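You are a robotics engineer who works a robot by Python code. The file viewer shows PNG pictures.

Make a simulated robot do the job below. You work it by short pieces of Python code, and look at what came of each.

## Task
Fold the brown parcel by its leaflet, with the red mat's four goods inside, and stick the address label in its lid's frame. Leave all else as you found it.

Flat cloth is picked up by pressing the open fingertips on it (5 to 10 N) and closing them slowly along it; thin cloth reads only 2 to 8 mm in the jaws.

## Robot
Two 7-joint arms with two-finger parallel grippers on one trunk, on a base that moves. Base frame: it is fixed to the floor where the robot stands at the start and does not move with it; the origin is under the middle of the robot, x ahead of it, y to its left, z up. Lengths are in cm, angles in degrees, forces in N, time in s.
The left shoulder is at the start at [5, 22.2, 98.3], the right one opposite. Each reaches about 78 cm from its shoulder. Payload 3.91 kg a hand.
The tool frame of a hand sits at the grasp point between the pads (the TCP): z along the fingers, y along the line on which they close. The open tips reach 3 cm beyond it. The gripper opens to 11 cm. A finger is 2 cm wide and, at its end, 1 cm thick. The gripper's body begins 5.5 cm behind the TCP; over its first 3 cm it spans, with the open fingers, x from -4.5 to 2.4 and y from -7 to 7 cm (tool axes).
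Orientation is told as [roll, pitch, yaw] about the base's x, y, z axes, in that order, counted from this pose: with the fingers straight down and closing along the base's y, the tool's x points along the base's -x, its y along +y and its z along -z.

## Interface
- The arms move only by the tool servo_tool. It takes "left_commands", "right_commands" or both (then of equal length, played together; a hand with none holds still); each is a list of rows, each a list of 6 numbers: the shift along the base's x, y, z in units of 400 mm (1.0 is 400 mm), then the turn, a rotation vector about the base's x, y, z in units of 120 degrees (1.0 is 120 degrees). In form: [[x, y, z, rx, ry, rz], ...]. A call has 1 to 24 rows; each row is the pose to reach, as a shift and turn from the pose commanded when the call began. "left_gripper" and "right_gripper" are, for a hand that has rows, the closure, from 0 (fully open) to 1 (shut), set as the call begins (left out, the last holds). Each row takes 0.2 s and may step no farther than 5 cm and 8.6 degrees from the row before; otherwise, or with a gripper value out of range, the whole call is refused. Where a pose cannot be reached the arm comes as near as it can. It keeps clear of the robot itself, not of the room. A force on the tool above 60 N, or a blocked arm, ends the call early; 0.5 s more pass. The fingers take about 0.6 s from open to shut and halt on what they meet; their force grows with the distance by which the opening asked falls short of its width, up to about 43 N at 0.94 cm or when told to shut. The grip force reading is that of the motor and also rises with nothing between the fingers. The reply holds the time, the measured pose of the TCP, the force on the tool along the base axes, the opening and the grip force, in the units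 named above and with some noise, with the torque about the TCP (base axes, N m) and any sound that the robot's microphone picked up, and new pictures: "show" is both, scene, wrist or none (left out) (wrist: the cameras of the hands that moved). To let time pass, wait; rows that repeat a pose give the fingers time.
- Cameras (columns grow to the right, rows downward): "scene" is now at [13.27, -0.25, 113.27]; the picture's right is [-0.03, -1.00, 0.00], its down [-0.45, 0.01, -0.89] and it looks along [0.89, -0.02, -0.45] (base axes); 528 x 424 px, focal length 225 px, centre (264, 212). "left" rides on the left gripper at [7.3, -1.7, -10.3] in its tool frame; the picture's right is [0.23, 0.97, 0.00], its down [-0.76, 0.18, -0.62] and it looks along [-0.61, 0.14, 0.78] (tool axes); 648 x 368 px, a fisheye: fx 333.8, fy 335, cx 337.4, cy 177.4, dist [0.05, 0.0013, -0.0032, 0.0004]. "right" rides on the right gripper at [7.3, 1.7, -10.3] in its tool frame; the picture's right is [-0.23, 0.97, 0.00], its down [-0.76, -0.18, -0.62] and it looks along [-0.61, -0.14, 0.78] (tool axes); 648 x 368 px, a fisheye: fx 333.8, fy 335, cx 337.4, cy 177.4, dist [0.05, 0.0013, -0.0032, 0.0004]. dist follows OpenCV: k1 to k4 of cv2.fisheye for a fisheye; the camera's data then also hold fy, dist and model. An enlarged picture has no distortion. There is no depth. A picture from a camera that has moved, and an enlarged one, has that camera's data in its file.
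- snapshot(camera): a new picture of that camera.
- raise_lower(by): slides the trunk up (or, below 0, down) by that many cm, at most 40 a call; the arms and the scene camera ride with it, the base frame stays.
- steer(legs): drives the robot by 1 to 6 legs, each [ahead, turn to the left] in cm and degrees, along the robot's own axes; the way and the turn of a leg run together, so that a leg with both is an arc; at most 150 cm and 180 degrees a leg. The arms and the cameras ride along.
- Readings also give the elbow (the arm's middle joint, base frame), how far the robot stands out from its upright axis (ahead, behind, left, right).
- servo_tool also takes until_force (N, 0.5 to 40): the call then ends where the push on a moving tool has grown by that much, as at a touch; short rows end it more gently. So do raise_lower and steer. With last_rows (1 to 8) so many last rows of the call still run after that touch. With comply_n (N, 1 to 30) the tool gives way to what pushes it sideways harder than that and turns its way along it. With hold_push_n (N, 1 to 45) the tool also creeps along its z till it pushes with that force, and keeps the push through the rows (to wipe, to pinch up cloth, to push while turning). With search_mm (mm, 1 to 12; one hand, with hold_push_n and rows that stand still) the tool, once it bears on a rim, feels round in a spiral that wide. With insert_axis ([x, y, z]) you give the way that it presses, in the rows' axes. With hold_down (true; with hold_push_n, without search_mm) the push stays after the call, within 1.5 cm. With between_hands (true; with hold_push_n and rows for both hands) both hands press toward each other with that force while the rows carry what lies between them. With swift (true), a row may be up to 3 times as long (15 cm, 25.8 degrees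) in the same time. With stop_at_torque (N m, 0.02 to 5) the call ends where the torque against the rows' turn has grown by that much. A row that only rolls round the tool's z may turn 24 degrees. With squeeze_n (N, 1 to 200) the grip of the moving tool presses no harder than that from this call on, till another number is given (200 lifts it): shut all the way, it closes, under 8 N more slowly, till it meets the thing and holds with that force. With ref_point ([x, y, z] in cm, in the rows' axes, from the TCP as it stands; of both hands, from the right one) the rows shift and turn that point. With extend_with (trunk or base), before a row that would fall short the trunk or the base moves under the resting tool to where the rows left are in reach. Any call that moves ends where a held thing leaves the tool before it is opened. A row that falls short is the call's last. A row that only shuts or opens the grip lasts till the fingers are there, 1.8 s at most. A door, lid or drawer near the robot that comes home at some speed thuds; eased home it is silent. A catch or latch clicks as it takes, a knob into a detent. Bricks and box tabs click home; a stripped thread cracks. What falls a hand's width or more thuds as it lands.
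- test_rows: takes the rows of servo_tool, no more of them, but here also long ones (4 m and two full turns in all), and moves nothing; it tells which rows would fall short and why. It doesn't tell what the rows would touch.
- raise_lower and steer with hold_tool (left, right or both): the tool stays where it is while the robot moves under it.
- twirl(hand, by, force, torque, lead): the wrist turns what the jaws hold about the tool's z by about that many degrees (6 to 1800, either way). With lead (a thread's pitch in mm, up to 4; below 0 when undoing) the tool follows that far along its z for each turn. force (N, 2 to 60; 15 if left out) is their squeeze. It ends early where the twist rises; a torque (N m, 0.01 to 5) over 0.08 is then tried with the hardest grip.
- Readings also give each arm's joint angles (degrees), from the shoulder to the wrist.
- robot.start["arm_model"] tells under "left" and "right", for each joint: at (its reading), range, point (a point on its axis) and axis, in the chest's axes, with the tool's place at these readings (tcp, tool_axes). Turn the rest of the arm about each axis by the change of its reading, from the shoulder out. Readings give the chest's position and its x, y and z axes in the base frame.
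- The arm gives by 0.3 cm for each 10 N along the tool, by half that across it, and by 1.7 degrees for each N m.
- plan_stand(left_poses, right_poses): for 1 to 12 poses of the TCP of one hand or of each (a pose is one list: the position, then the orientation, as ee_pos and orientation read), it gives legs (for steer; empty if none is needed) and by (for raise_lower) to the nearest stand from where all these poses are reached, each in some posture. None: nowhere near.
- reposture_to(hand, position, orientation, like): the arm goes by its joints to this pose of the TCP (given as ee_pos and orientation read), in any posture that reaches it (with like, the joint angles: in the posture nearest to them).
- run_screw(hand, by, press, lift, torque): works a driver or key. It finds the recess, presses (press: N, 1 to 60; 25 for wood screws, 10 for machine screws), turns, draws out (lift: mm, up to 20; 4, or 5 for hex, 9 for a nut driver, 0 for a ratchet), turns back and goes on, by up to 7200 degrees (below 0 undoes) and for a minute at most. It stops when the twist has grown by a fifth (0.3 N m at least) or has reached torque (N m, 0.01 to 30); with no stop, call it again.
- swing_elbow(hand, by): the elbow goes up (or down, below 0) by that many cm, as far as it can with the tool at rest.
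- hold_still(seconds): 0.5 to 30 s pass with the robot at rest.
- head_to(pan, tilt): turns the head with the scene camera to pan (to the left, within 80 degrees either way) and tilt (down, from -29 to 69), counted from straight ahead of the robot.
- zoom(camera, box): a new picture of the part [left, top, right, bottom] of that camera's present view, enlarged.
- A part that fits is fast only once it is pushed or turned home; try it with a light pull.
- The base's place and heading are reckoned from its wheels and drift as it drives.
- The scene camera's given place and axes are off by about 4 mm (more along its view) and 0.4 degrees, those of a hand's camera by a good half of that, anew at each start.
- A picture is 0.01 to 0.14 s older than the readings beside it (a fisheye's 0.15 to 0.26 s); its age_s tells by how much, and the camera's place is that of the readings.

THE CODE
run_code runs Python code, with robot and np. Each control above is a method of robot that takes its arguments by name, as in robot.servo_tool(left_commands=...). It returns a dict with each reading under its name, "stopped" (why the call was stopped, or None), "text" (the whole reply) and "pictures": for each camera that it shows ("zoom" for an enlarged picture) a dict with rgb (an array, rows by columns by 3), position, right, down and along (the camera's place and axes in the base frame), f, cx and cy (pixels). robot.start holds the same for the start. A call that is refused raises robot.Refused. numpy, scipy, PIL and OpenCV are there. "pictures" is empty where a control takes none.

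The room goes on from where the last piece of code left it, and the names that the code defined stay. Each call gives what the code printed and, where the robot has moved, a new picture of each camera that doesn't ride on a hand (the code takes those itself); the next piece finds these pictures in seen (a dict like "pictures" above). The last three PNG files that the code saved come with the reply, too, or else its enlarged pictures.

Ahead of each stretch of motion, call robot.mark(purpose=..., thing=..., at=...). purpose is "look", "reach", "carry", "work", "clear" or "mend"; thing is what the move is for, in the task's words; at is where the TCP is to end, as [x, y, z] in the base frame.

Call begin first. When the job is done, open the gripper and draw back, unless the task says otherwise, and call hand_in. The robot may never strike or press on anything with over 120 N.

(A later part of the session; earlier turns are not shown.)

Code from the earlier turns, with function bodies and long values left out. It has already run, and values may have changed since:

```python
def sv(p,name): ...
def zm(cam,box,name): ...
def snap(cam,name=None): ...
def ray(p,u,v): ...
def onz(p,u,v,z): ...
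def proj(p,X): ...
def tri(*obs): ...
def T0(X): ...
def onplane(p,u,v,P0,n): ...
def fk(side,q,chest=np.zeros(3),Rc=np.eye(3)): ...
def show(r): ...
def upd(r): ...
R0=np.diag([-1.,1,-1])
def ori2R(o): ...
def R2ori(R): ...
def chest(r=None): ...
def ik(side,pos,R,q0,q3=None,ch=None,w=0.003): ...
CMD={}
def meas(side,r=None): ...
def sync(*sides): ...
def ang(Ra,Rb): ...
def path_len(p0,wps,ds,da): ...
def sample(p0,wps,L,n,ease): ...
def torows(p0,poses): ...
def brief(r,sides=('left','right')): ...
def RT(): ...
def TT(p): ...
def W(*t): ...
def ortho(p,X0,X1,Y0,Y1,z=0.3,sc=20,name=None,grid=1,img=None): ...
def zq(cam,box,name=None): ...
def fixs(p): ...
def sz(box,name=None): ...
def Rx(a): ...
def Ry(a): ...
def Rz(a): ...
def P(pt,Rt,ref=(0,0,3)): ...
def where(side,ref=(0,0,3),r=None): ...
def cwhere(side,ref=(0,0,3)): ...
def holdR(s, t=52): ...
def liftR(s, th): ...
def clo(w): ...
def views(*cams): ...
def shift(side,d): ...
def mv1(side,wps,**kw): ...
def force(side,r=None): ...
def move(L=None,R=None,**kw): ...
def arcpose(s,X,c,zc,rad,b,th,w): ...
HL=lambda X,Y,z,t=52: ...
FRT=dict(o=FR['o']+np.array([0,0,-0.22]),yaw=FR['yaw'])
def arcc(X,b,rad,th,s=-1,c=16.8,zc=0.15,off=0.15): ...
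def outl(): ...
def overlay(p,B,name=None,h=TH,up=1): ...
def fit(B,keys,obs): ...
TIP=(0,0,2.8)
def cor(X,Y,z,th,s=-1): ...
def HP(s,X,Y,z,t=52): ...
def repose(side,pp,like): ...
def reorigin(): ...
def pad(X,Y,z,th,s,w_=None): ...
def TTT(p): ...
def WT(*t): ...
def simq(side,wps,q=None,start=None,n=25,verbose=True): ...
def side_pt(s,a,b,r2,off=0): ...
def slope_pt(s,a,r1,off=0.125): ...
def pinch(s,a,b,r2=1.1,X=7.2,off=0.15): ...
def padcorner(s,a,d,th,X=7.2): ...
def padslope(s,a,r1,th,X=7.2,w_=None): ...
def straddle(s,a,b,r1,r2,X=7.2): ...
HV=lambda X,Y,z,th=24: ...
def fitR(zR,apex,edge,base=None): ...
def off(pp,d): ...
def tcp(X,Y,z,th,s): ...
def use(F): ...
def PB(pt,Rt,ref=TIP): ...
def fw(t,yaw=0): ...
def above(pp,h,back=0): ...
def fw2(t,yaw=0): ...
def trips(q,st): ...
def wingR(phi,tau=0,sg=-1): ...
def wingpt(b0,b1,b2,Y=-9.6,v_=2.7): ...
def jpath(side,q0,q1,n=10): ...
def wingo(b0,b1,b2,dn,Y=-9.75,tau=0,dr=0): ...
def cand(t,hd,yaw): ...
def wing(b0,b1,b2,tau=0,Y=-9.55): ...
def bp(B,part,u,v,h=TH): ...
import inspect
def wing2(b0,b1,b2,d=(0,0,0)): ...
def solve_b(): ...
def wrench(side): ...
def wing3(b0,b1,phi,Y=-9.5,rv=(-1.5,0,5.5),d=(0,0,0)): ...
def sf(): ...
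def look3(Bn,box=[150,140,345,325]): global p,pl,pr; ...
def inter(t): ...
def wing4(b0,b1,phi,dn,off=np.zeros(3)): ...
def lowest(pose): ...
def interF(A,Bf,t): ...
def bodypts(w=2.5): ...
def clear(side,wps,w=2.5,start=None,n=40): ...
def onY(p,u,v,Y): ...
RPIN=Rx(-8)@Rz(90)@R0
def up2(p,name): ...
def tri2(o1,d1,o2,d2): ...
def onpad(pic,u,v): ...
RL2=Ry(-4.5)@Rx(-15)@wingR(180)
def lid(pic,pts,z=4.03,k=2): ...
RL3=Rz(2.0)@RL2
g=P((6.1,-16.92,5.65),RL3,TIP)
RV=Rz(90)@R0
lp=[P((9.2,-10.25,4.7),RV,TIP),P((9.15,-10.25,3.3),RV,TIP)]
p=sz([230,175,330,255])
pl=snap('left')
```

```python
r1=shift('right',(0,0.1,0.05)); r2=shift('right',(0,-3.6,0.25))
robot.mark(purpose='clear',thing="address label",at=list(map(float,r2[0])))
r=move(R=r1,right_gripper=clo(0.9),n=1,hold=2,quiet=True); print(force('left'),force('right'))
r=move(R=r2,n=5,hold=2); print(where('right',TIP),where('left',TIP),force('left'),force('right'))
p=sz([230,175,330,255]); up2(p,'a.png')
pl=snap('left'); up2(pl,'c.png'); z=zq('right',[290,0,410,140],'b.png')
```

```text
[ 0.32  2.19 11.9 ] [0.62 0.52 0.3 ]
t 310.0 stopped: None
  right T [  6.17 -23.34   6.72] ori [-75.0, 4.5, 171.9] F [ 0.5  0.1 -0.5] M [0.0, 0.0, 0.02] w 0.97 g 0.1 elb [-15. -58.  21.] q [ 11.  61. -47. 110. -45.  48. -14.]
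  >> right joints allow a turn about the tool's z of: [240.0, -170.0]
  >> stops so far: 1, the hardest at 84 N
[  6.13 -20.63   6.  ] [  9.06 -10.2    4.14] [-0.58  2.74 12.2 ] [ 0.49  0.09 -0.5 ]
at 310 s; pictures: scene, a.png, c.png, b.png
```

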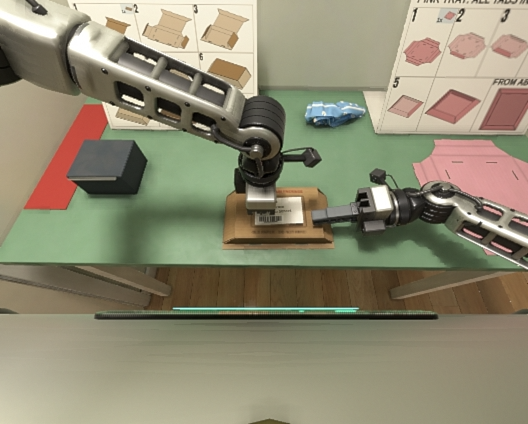

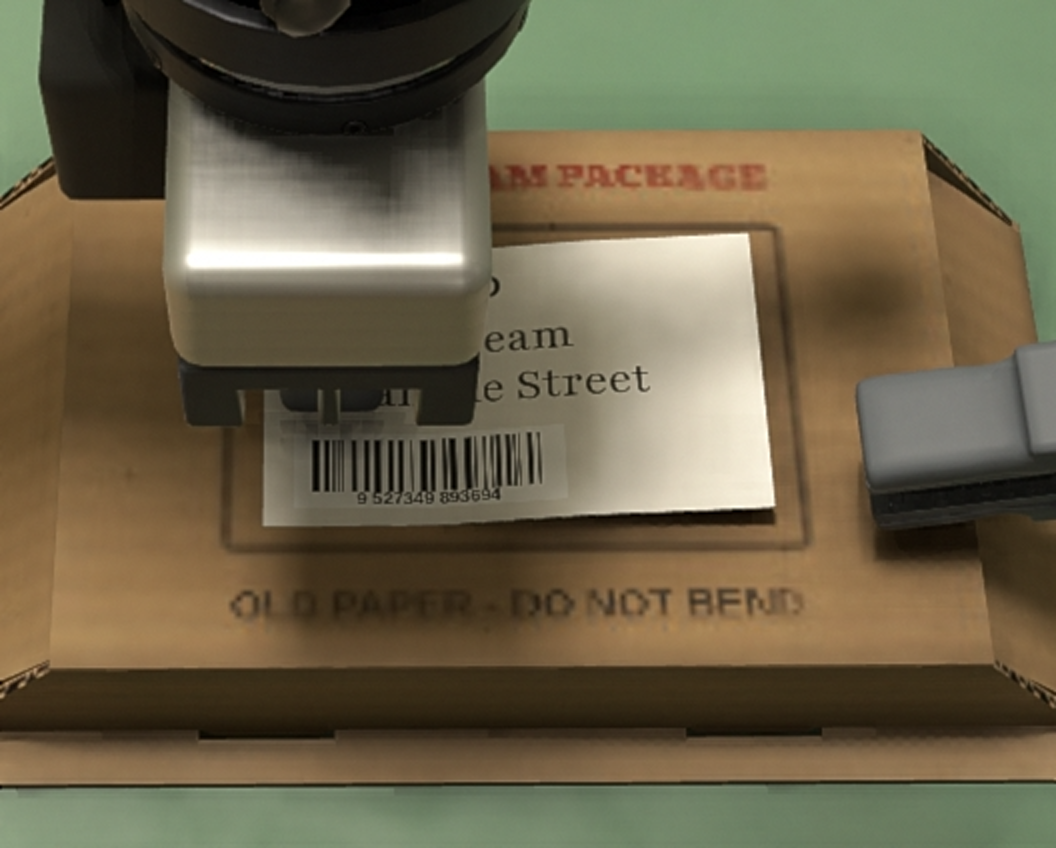

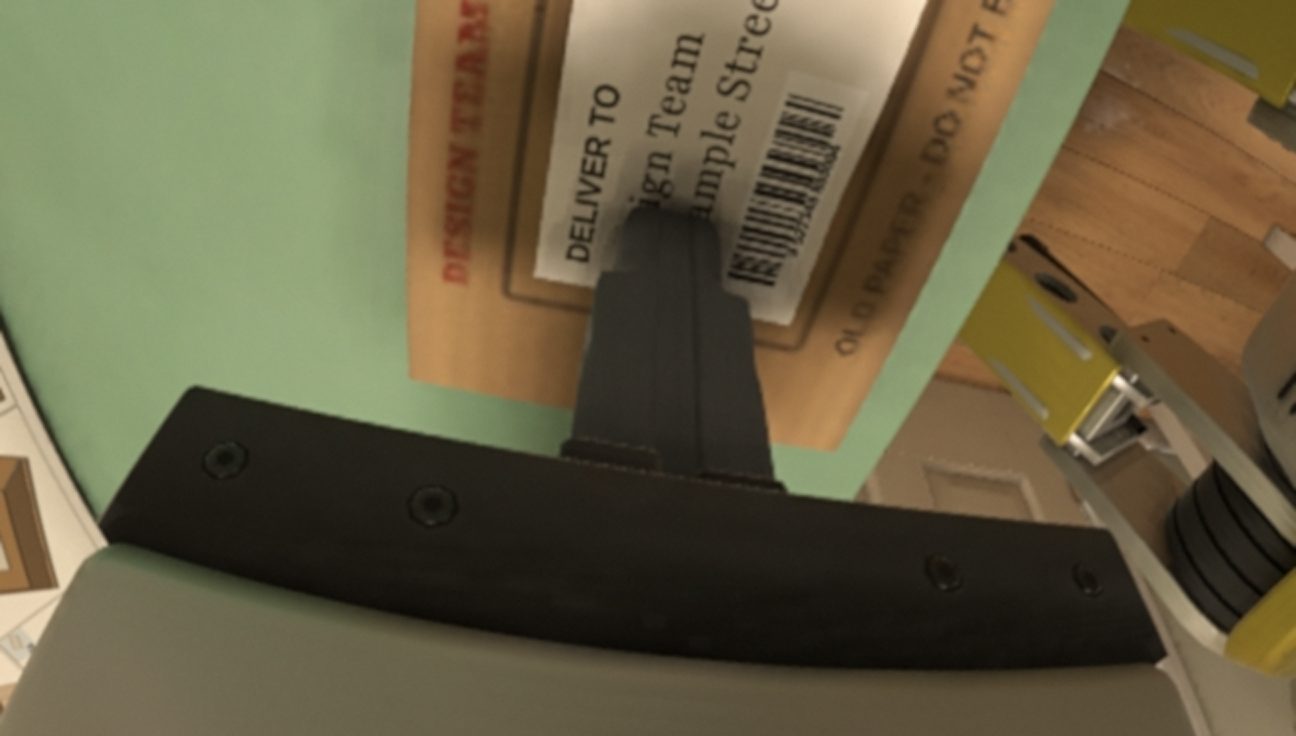

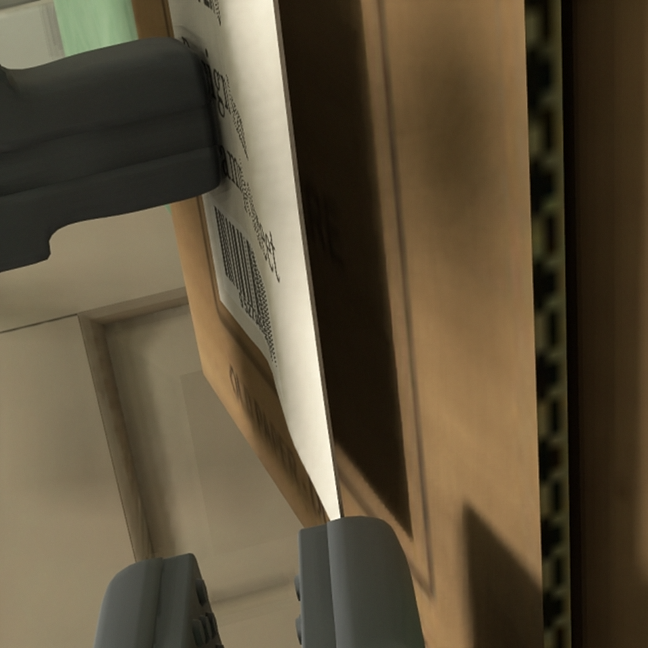

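```python
def dab_rows(Y0,Y1,X=9.1,zup=5.1,zdn=3.25):
    return [P((X,Y0,zup-0.3),RV,TIP),P((X,(Y0+Y1)/2,zup),RV,TIP),P((X,Y1,zup-0.35),RV,TIP),P((X,Y1,3.9),RV,TIP),P((X,Y1,zdn),RV,TIP),P((X,Y1,zdn),RV,TIP),P((X,Y1,zdn),RV,TIP)]
def play(L=None,R=None,**kw):
    ps={k:v for k,v in (('left',L),('right',R)) if v is not None}
    r=upd(robot.servo_tool(**{k+'_commands':torows(CMD[k],v) for k,v in ps.items()},**kw))
    if r['stopped']: sync('left','right')
    else:
        for k,v in ps.items(): CMD[k]=v[-1]
    brief(r,ps.keys()); return r
Lr=dab_rows(-10.25,-12.15)+dab_rows(-12.15,-14.05,zup=5.2)
r3=shift('right',(0,-4.5,1.0)); Rr=sample(CMD['right'],[r3],path_len(CMD['right'],[r3],1,3),7,True); Rr=Rr+[Rr[-1]]*7
robot.mark(purpose='work',thing="address label (press it on)",at=list(map(float,Lr[-1][0])))
r=play(Lr,Rr); print(where('left',TIP),force('left'))
p=sz([230,175,330,255]); up2(p,'a.png')
pl=snap('left'); up2(pl,'c.png'); z=zq('right',[290,0,410,140],'b.png')
```

```text
t 312.9 stopped: None
  left T [  8.83 -14.08   6.84] ori [-0.3, -0.1, 80.2] F [-0.7  3.  17.7] M [0.08, 0.06, 0.01] w 0.0 g 33.4 elb [10. 13. 36.] q [  90.    6. -111.  103.  -95.   69.    8.]
  right T [  6.24 -27.65   7.61] ori [-75.0, 4.5, 171.9] F [ 0.1 -0.4  0.5] M [-0.01, -0.01, 0.02] w 0.97 g 0.0 elb [-16. -60.  24.] q [  8.  66. -42. 108. -38.  54. -20.]
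  >> left joints allow a turn about the tool's z of: [180.0, -180.0]
  >> right joints allow a turn about the tool's z of: [210.0, -170.0]
  >> stops so far: 1, the hardest at 84 N
[  8.84 -14.07   4.04] [-0.74  3.02 17.7 ]
at 313 s; pictures: scene, a.png, c.png, b.png
```

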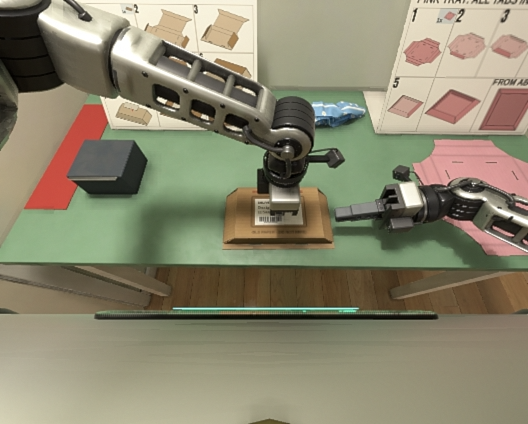

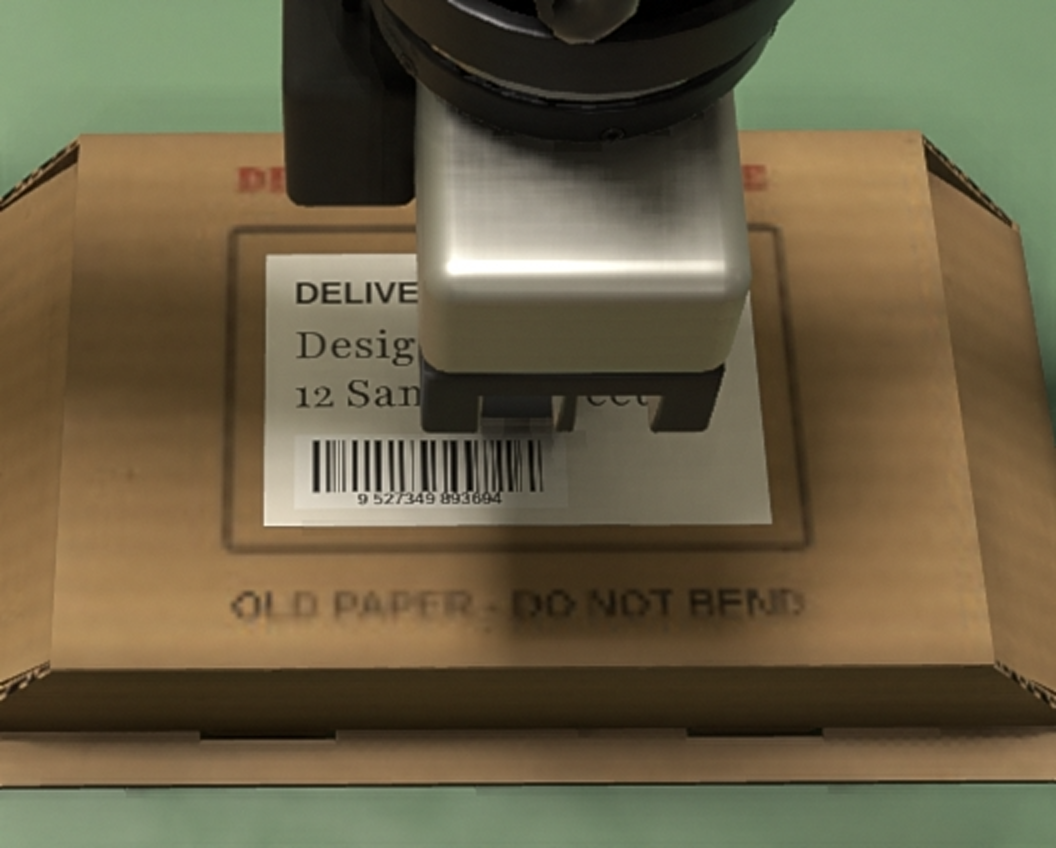

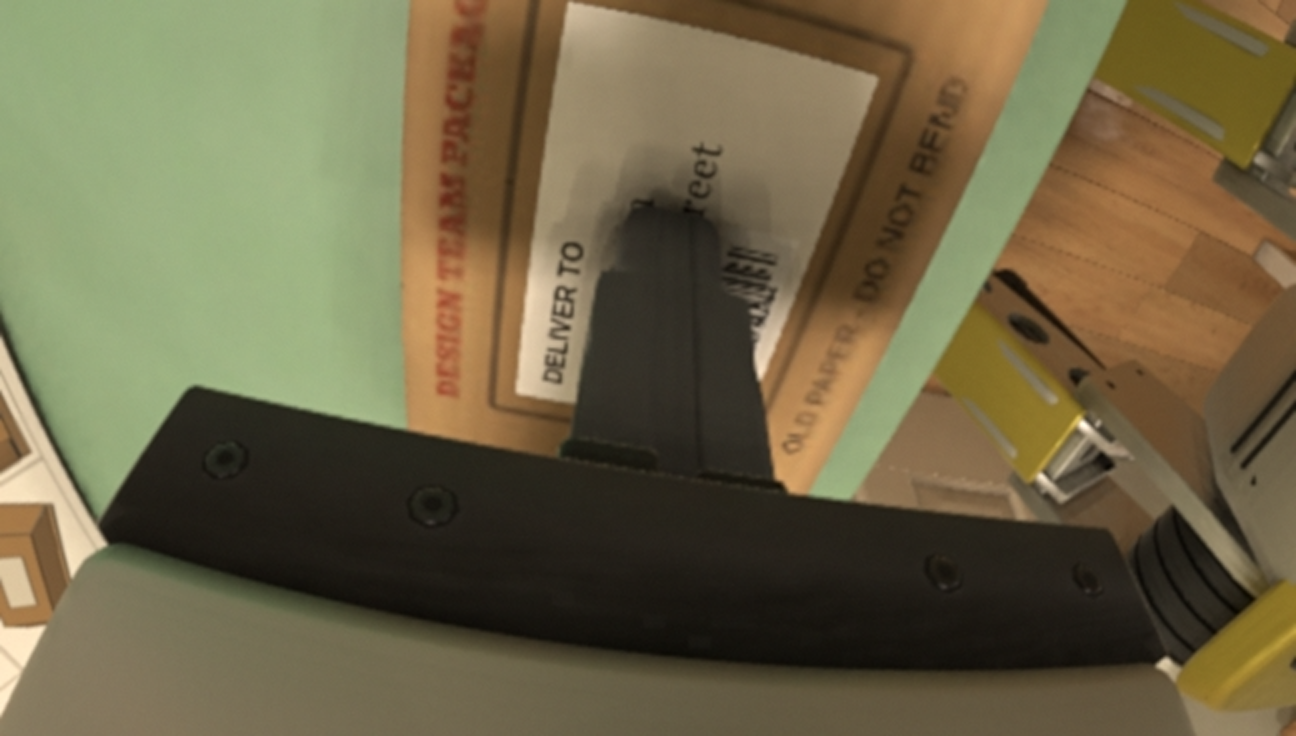

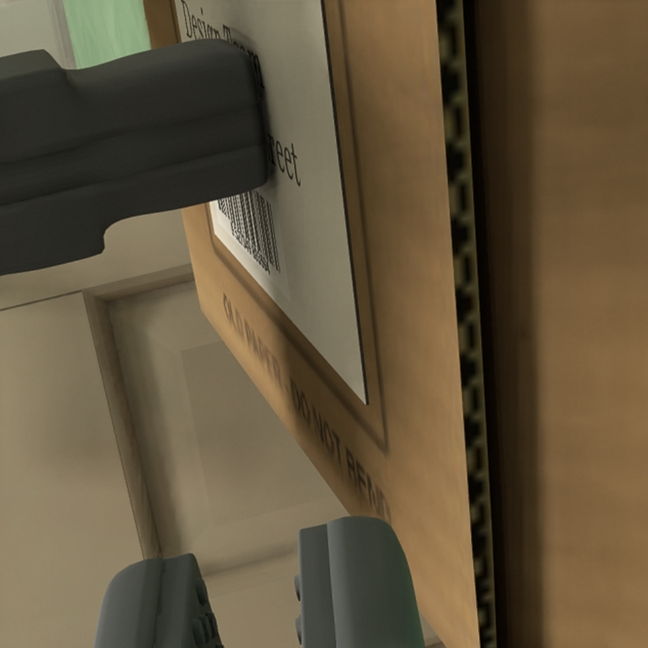

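```python
Lr=dab_rows(-14.05,-16.1,X=9.2,zup=4.9)+dab_rows(-16.1,-18.15,X=9.2,zup=4.9)
robot.mark(purpose='work',thing="address label (press it on)",at=list(map(float,Lr[-1][0])))
r=play(Lr); print(where('left',TIP),force('left'))
p=sz([230,175,330,255]); up2(p,'a.png')
pl=snap('left'); up2(pl,'c.png'); z=zq('right',[290,0,410,140],'b.png')
```

```text
t 315.8 stopped: None
  left T [  9.06 -18.17   6.79] ori [-0.2, -0.1, 80.2] F [ 0.3  3.7 14. ] M [0.11, -0.03, -0.02] w 0.0 g 33.8 elb [10.  9. 36.] q [  90.   -1. -110.   95.  -92.   70.    7.]
  >> left joints allow a turn about the tool's z of: [180.0, -160.0]
  >> stops so far: 1, the hardest at 84 N
[  9.07 -18.16   3.99] [ 0.26  3.7  14.  ]
at 316 s; pictures: scene, a.png, c.png, b.png
```

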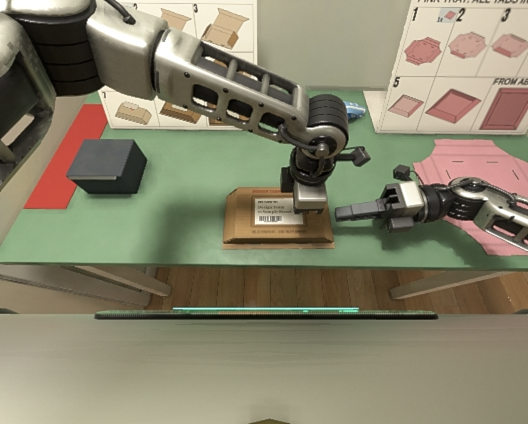

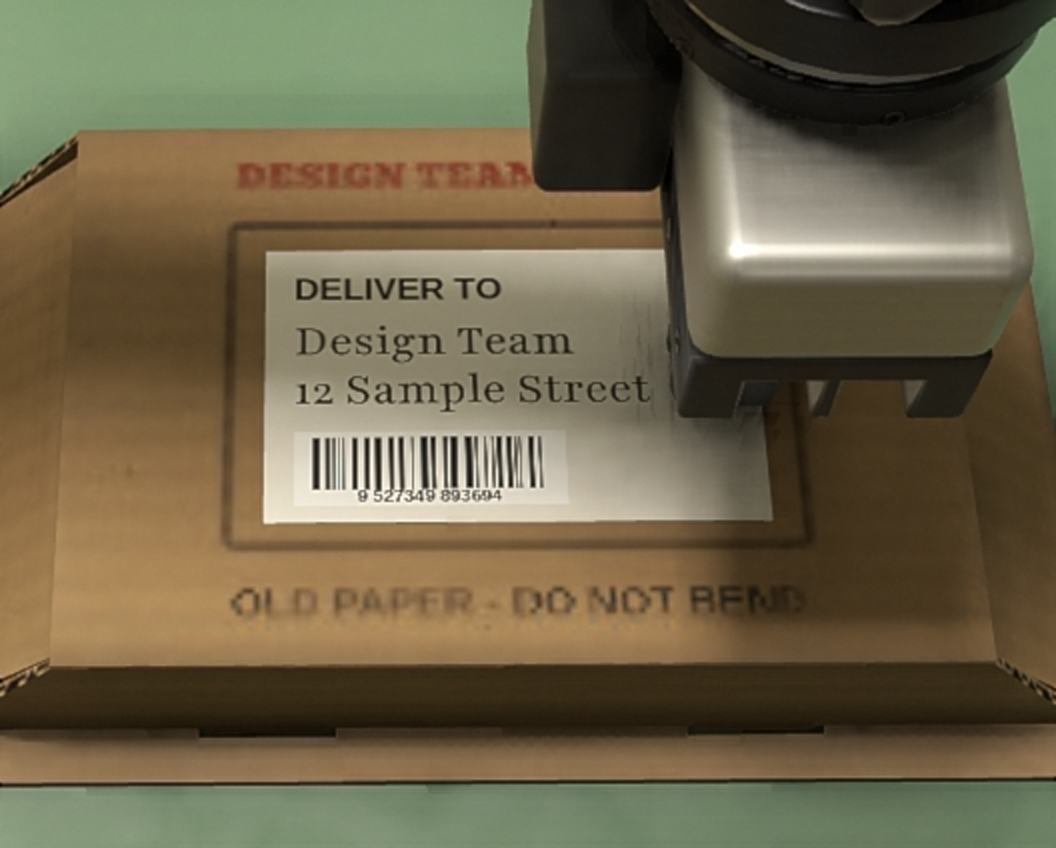

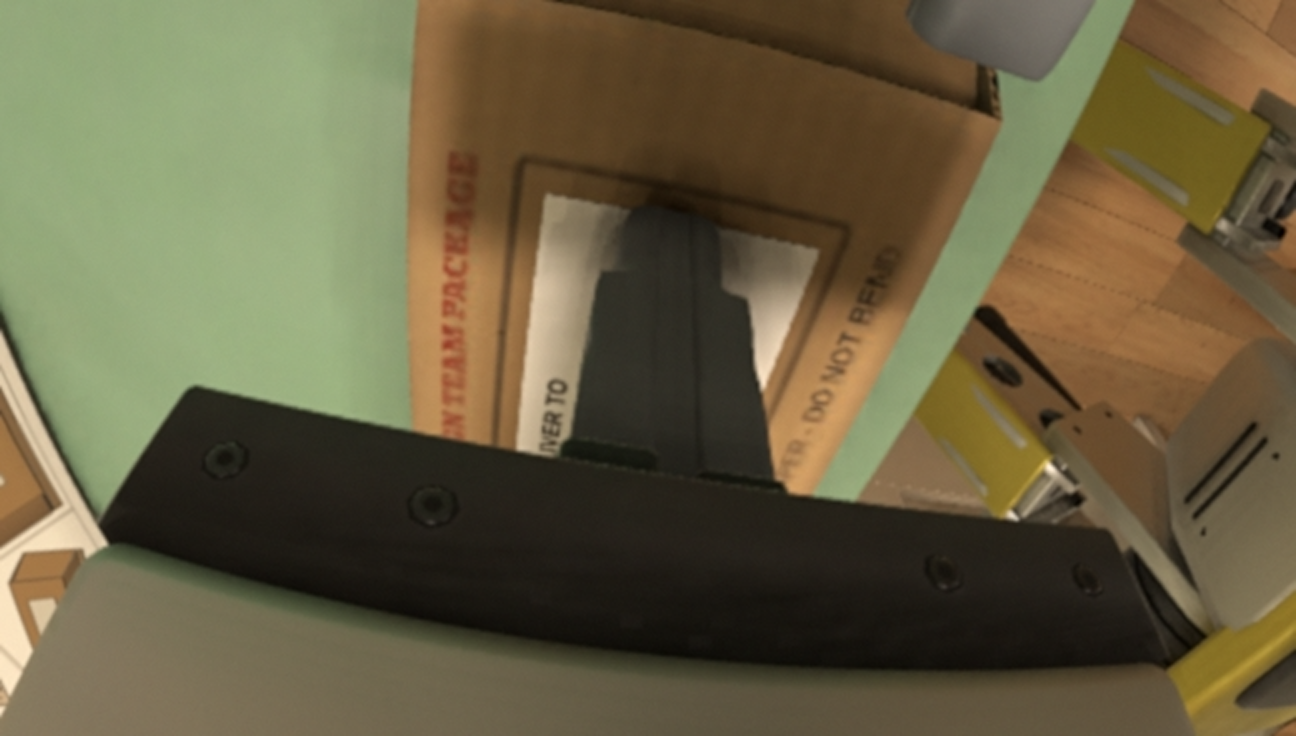

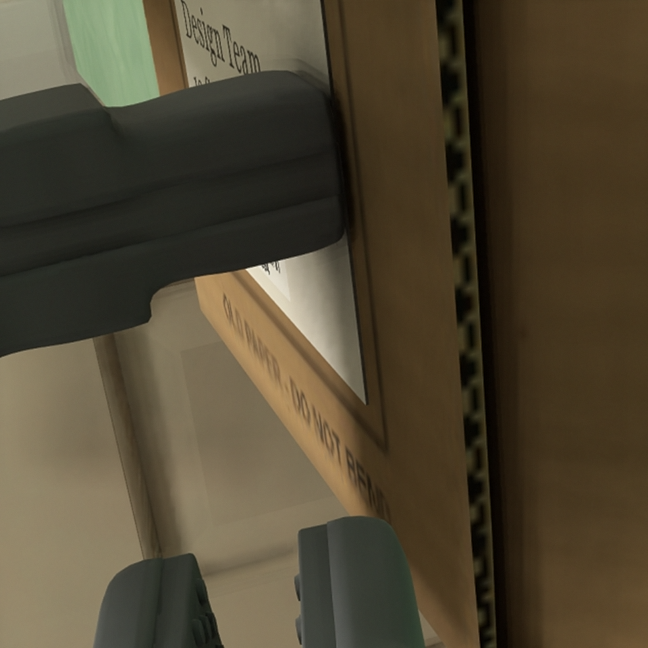

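```python
first=[P((9.15,-18.15,4.7),RV,TIP),P((9.15,-18.1,5.0),RV,TIP),P((9.15,-18.0,4.8),RV,TIP),P((9.15,-18.0,4.6),RV,TIP),P((9.15,-18.0,3.8),RV,TIP)]+[P((9.15,-18.0,3.05),RV,TIP)]*3
robot.mark(purpose='work',thing="address label (press its edges on)",at=list(map(float,P((9.15,-10,3.05),RV,TIP)[0])))
r=play(first[:2]); 
r=play(first[2:]+dab_rows(-18.0,-16.0,X=9.15,zup=4.8,zdn=3.05),left_gripper=clo(3.5)); print(where('left',TIP),force('left'))
pl=snap('left'); up2(pl,'b.png')
r=play(dab_rows(-16.0,-14.0,X=9.15,zup=4.8,zdn=3.05)+dab_rows(-14.0,-12.0,X=9.15,zup=4.8,zdn=3.1)+dab_rows(-12.0,-10.0,X=9.15,zup=4.8,zdn=3.1)); print(where('left',TIP),force('left'))
p=sz([230,175,330,255]); up2(p,'a.png')
pl=snap('left'); up2(pl,'c.png')
```

```text
t 316.7 stopped: None
  left T [  9.03 -18.04   7.91] ori [-0.1, -0.1, 80.1] F [-0.2  0.4 -0.3] M [0.03, -0.03, 0.01] w 0.0 g 33.6 elb [11.  9. 36.] q [  91.   -1. -109.   96.  -91.   71.    7.]
  >> left joints allow a turn about the tool's z of: [180.0, -160.0]
  >> stops so far: 1, the hardest at 84 N
t 319.3 stopped: None
  left T [  8.79 -15.86   6.83] ori [-0.2, -0.1, 80.1] F [-1.8  4.1 23.2] M [0.13, 0.03, -0.05] w 3.51 g 0.1 elb [11. 11. 36.] q [  90.    3. -110.  100.  -94.   70.    8.]
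  >> left joints allow a turn about the tool's z of: [180.0, -160.0]
  >> stops so far: 1, the hardest at 84 N
[  8.8  -15.86   4.03] [-1.85  4.14 23.2 ]
t 323.6 stopped: None
  left T [ 9.1  -9.79  6.82] ori [-0.3, 0.0, 80.0] F [-0.9  5.2 19.9] M [0.1, 0.08, 0.03] w 3.49 g 0.0 elb [10. 17. 37.] q [  92.   14. -113.  109.  -96.   68.    7.]
  >> left joints allow a turn about the tool's z of: [180.0, -170.0]
  >> stops so far: 1, the hardest at 84 N
[ 9.11 -9.79  4.02] [-0.92  5.22 19.9 ]
at 324 s; pictures: scene, b.png, a.png, c.png
```

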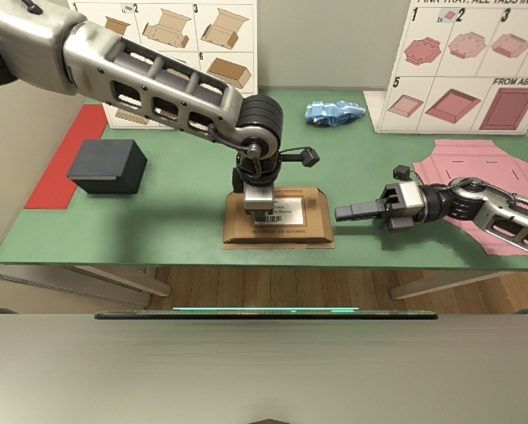

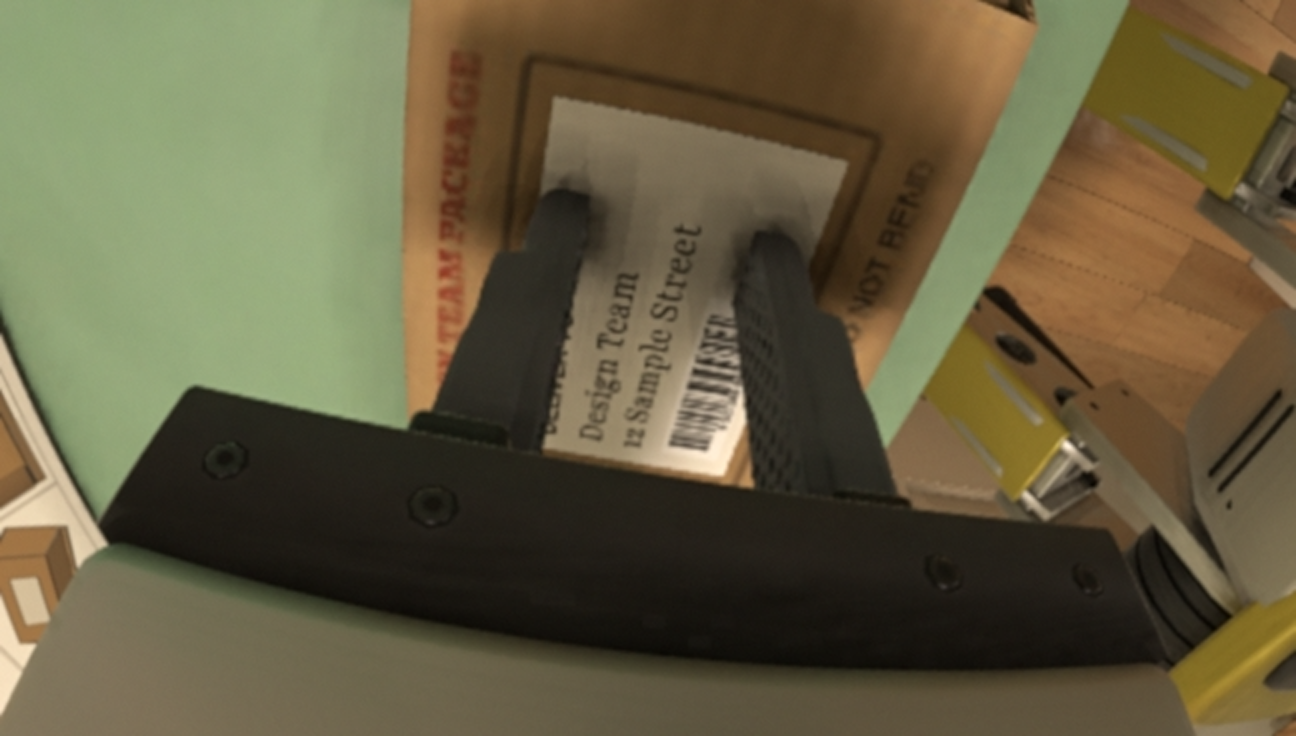

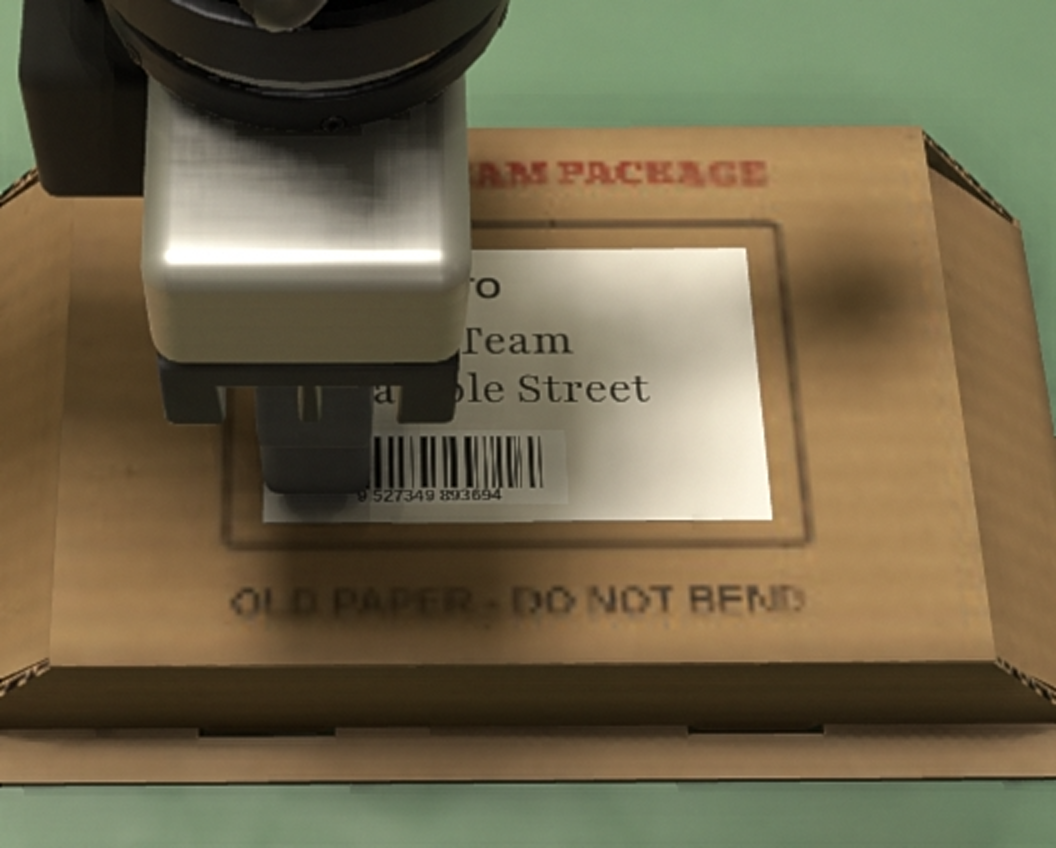

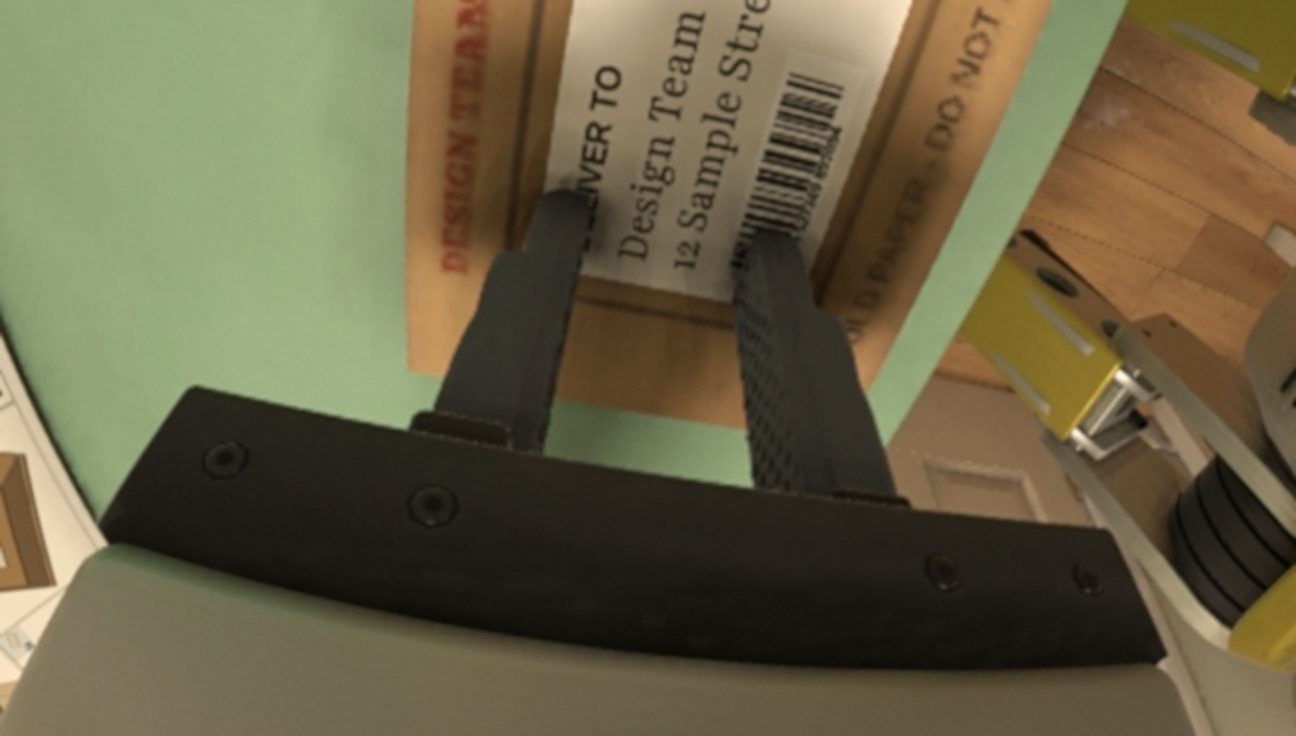

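```python
lf=P((12,6,20),Rx(-10)@RV,TIP); rf=P((5,-33,18),Rx(-25)@wingR(180),TIP)
l1=P((9.3,-9.2,7.5),RV,TIP); r1=shift('right',(0,-1.2,2.6))
move(L=[l1,lf],R=[r1,rf],test=True); simq('left',[l1,lf]); simq('right',[r1,rf])
robot.mark(purpose='clear',thing="brown parcel",at=list(map(float,lf[0])))
move(L=l1,R=r1,n=3,ease=False,quiet=True)
r=move(L=lf,R=rf,left_gripper=0,right_gripper=0,hold=2)
p=sz([215,165,345,270]); up2(p,'a.png')
s=snap('scene'); up2(s,'b.png')
pr=snap('right'); up2(pr,'c.png')
```

```text
every row is in reach
left q [ 109.   56. -102.  122.  -74.   79.  -25.] elbow(T) [-2. 35. 42.] outermost [-2. 35. 42.] min z 36.8 handle 22.8 err 0.0 0.0
right q [ 10. 100. -35. 120. -18.  56. -17.] elbow(T) [-19. -62.  40.] outermost [-18. -63.  37.] min z 24.2 handle 104.9 err 0.0 0.0
t 327.4 stopped: None
  left T [11.73  6.5  22.74] ori [-0.2, 10.3, 80.1] F [-0.5 -0.1  0.4] M [-0.02, 0.0, 0.0] w 10.99 g 0.1 elb [-2. 35. 42.] q [ 111.   56. -102.  123.  -73.   79.  -25.]
  right T [  5.01 -35.48  19.31] ori [-64.9, 0.2, 170.0] F [0.1 0.  0.3] M [0.0, -0.02, 0.01] w 10.99 g 0.0 elb [-19. -62.  41.] q [  9. 101. -34. 120. -16.  56. -17.]
  >> left joints allow a turn about the tool's z of: [150.0, -200.0]
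  >> right joints allow a turn about the tool's z of: [240.0, -160.0]
  >> stops so far: 1, the hardest at 84 N
at 327 s; pictures: scene, a.png, b.png, c.png
```

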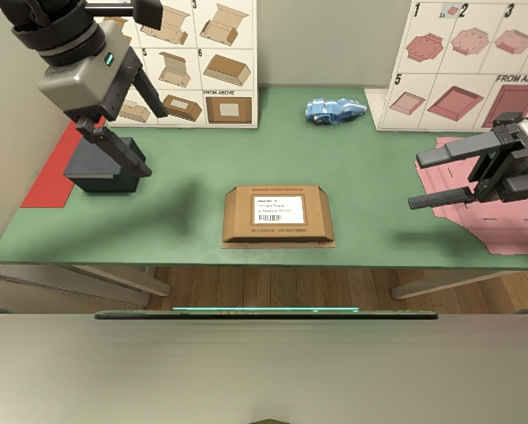

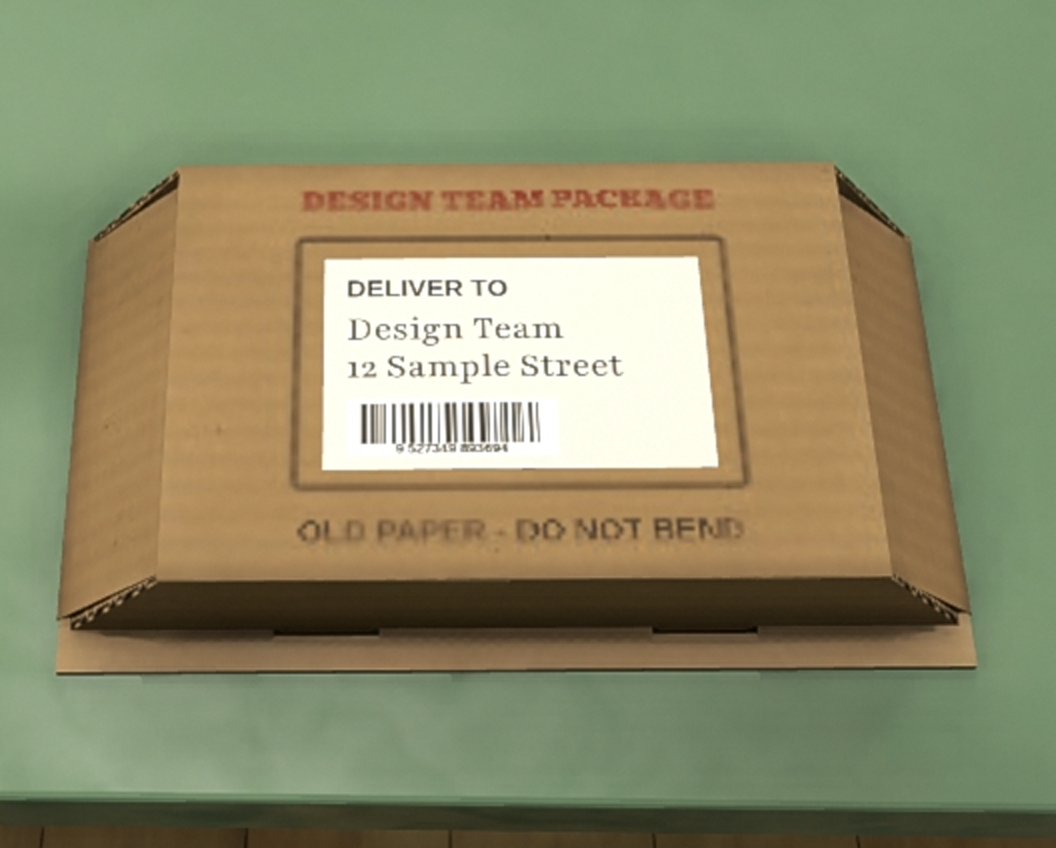

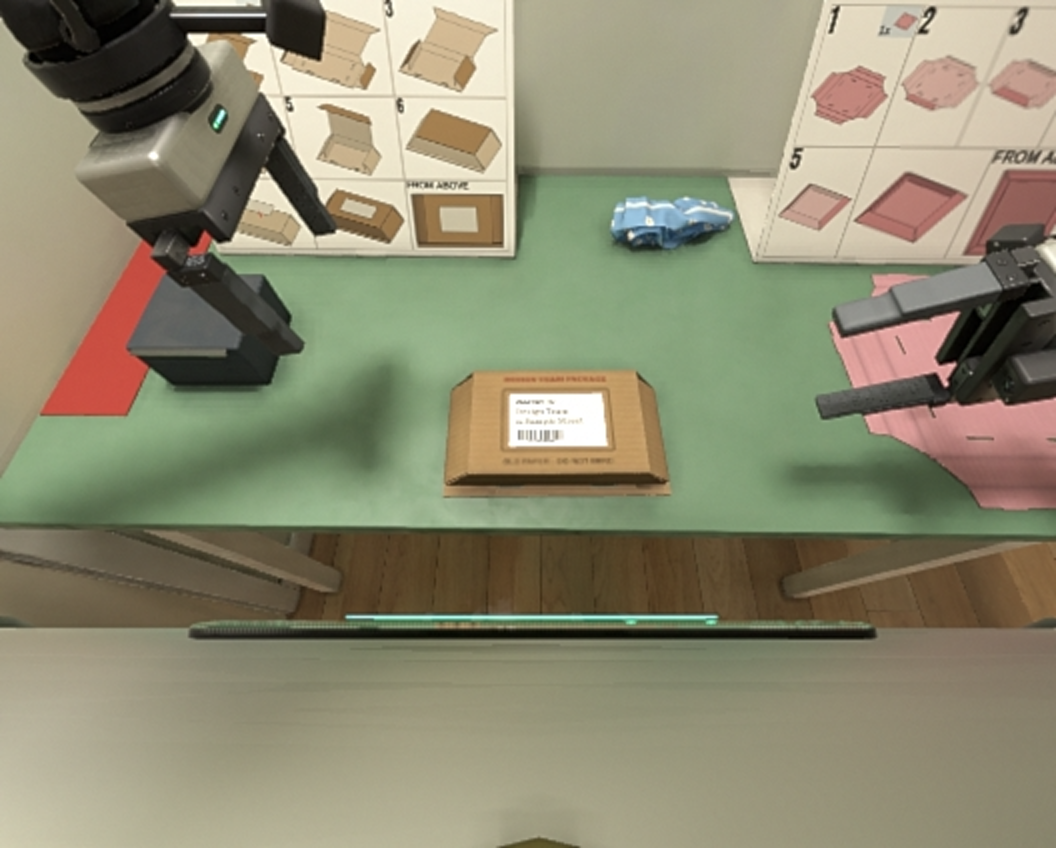

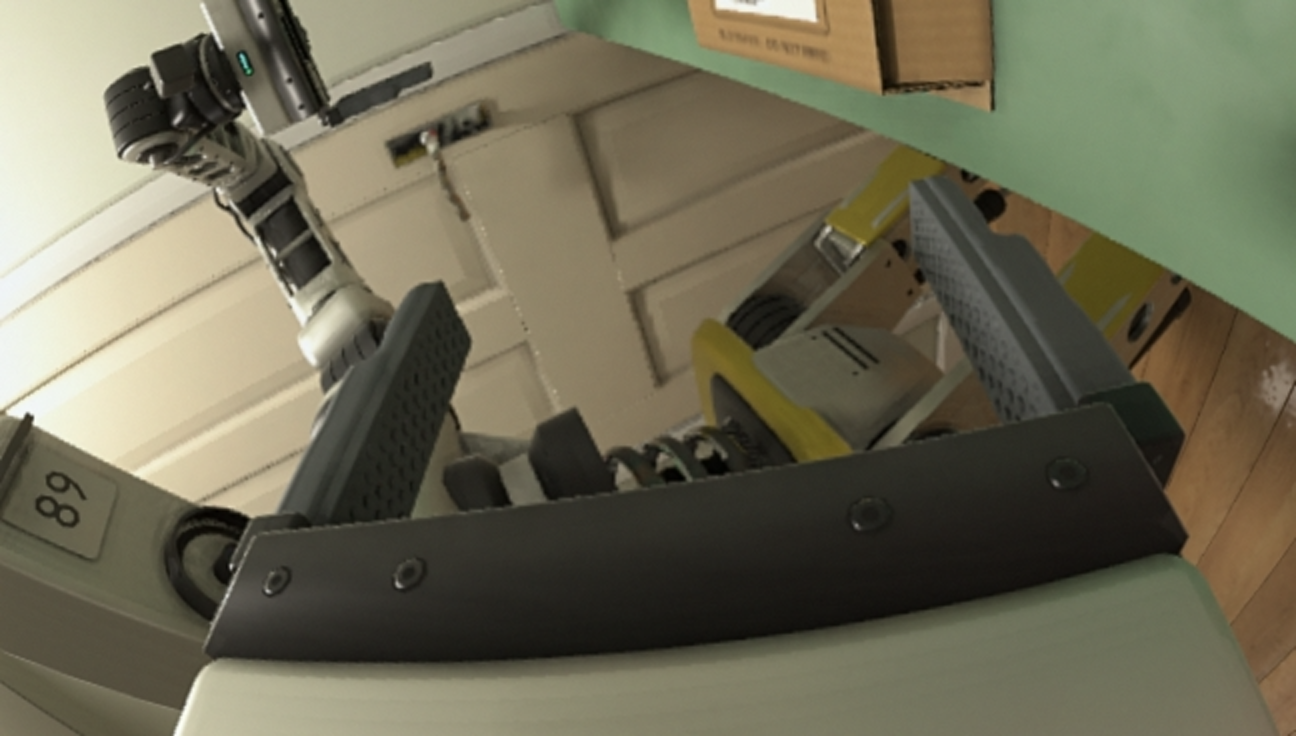

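```python
Ff=np.array(lid(p,[(299,239),(293,487),(748,485),(721,238)],4.0)); Lb=np.array(lid(p,[(325,259),(321,470),(719,467),(697,256)]))
print(Ff.tolist(),Lb.tolist(),'centre offset',(Lb.mean(0)-Ff.mean(0)).round(2),'margins',np.abs(Lb-Ff).round(2).tolist())
s0=robot.start['pictures']['scene']
use(FRT)
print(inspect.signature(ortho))
ortho(s0,-5,55,-75,50,0,8,'a.png'); ortho(s,-5,55,-75,50,0,8,'b.png')
```

```text
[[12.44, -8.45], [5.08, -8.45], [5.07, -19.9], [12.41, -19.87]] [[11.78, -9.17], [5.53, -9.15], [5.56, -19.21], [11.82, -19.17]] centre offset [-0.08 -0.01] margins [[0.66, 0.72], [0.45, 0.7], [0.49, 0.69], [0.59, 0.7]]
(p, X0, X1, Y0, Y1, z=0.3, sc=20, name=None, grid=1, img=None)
at 327 s; pictures: a.png, b.png
```

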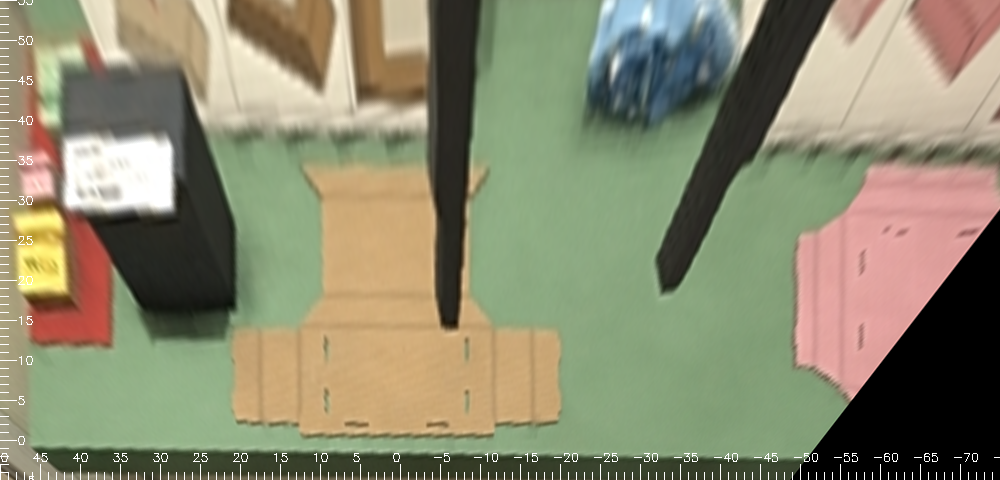

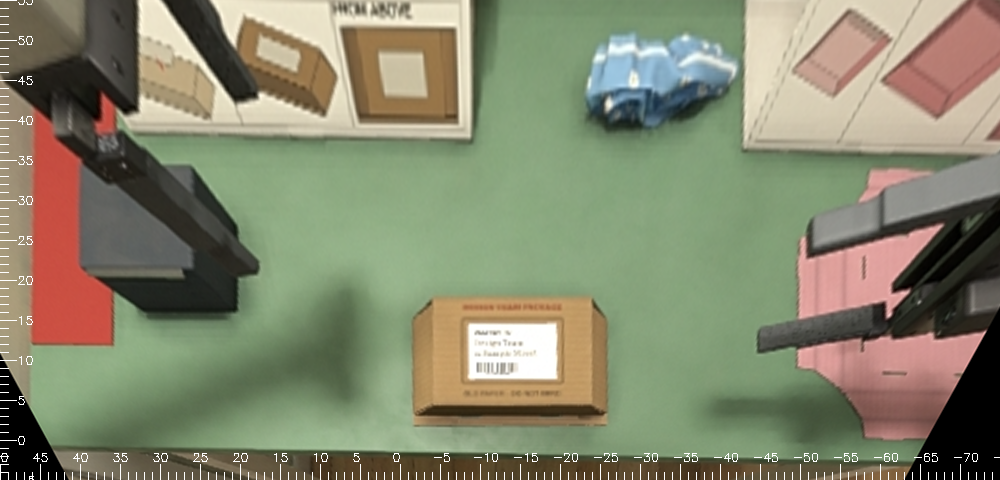

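Request:
hand_in()

```text
Handed in.
```

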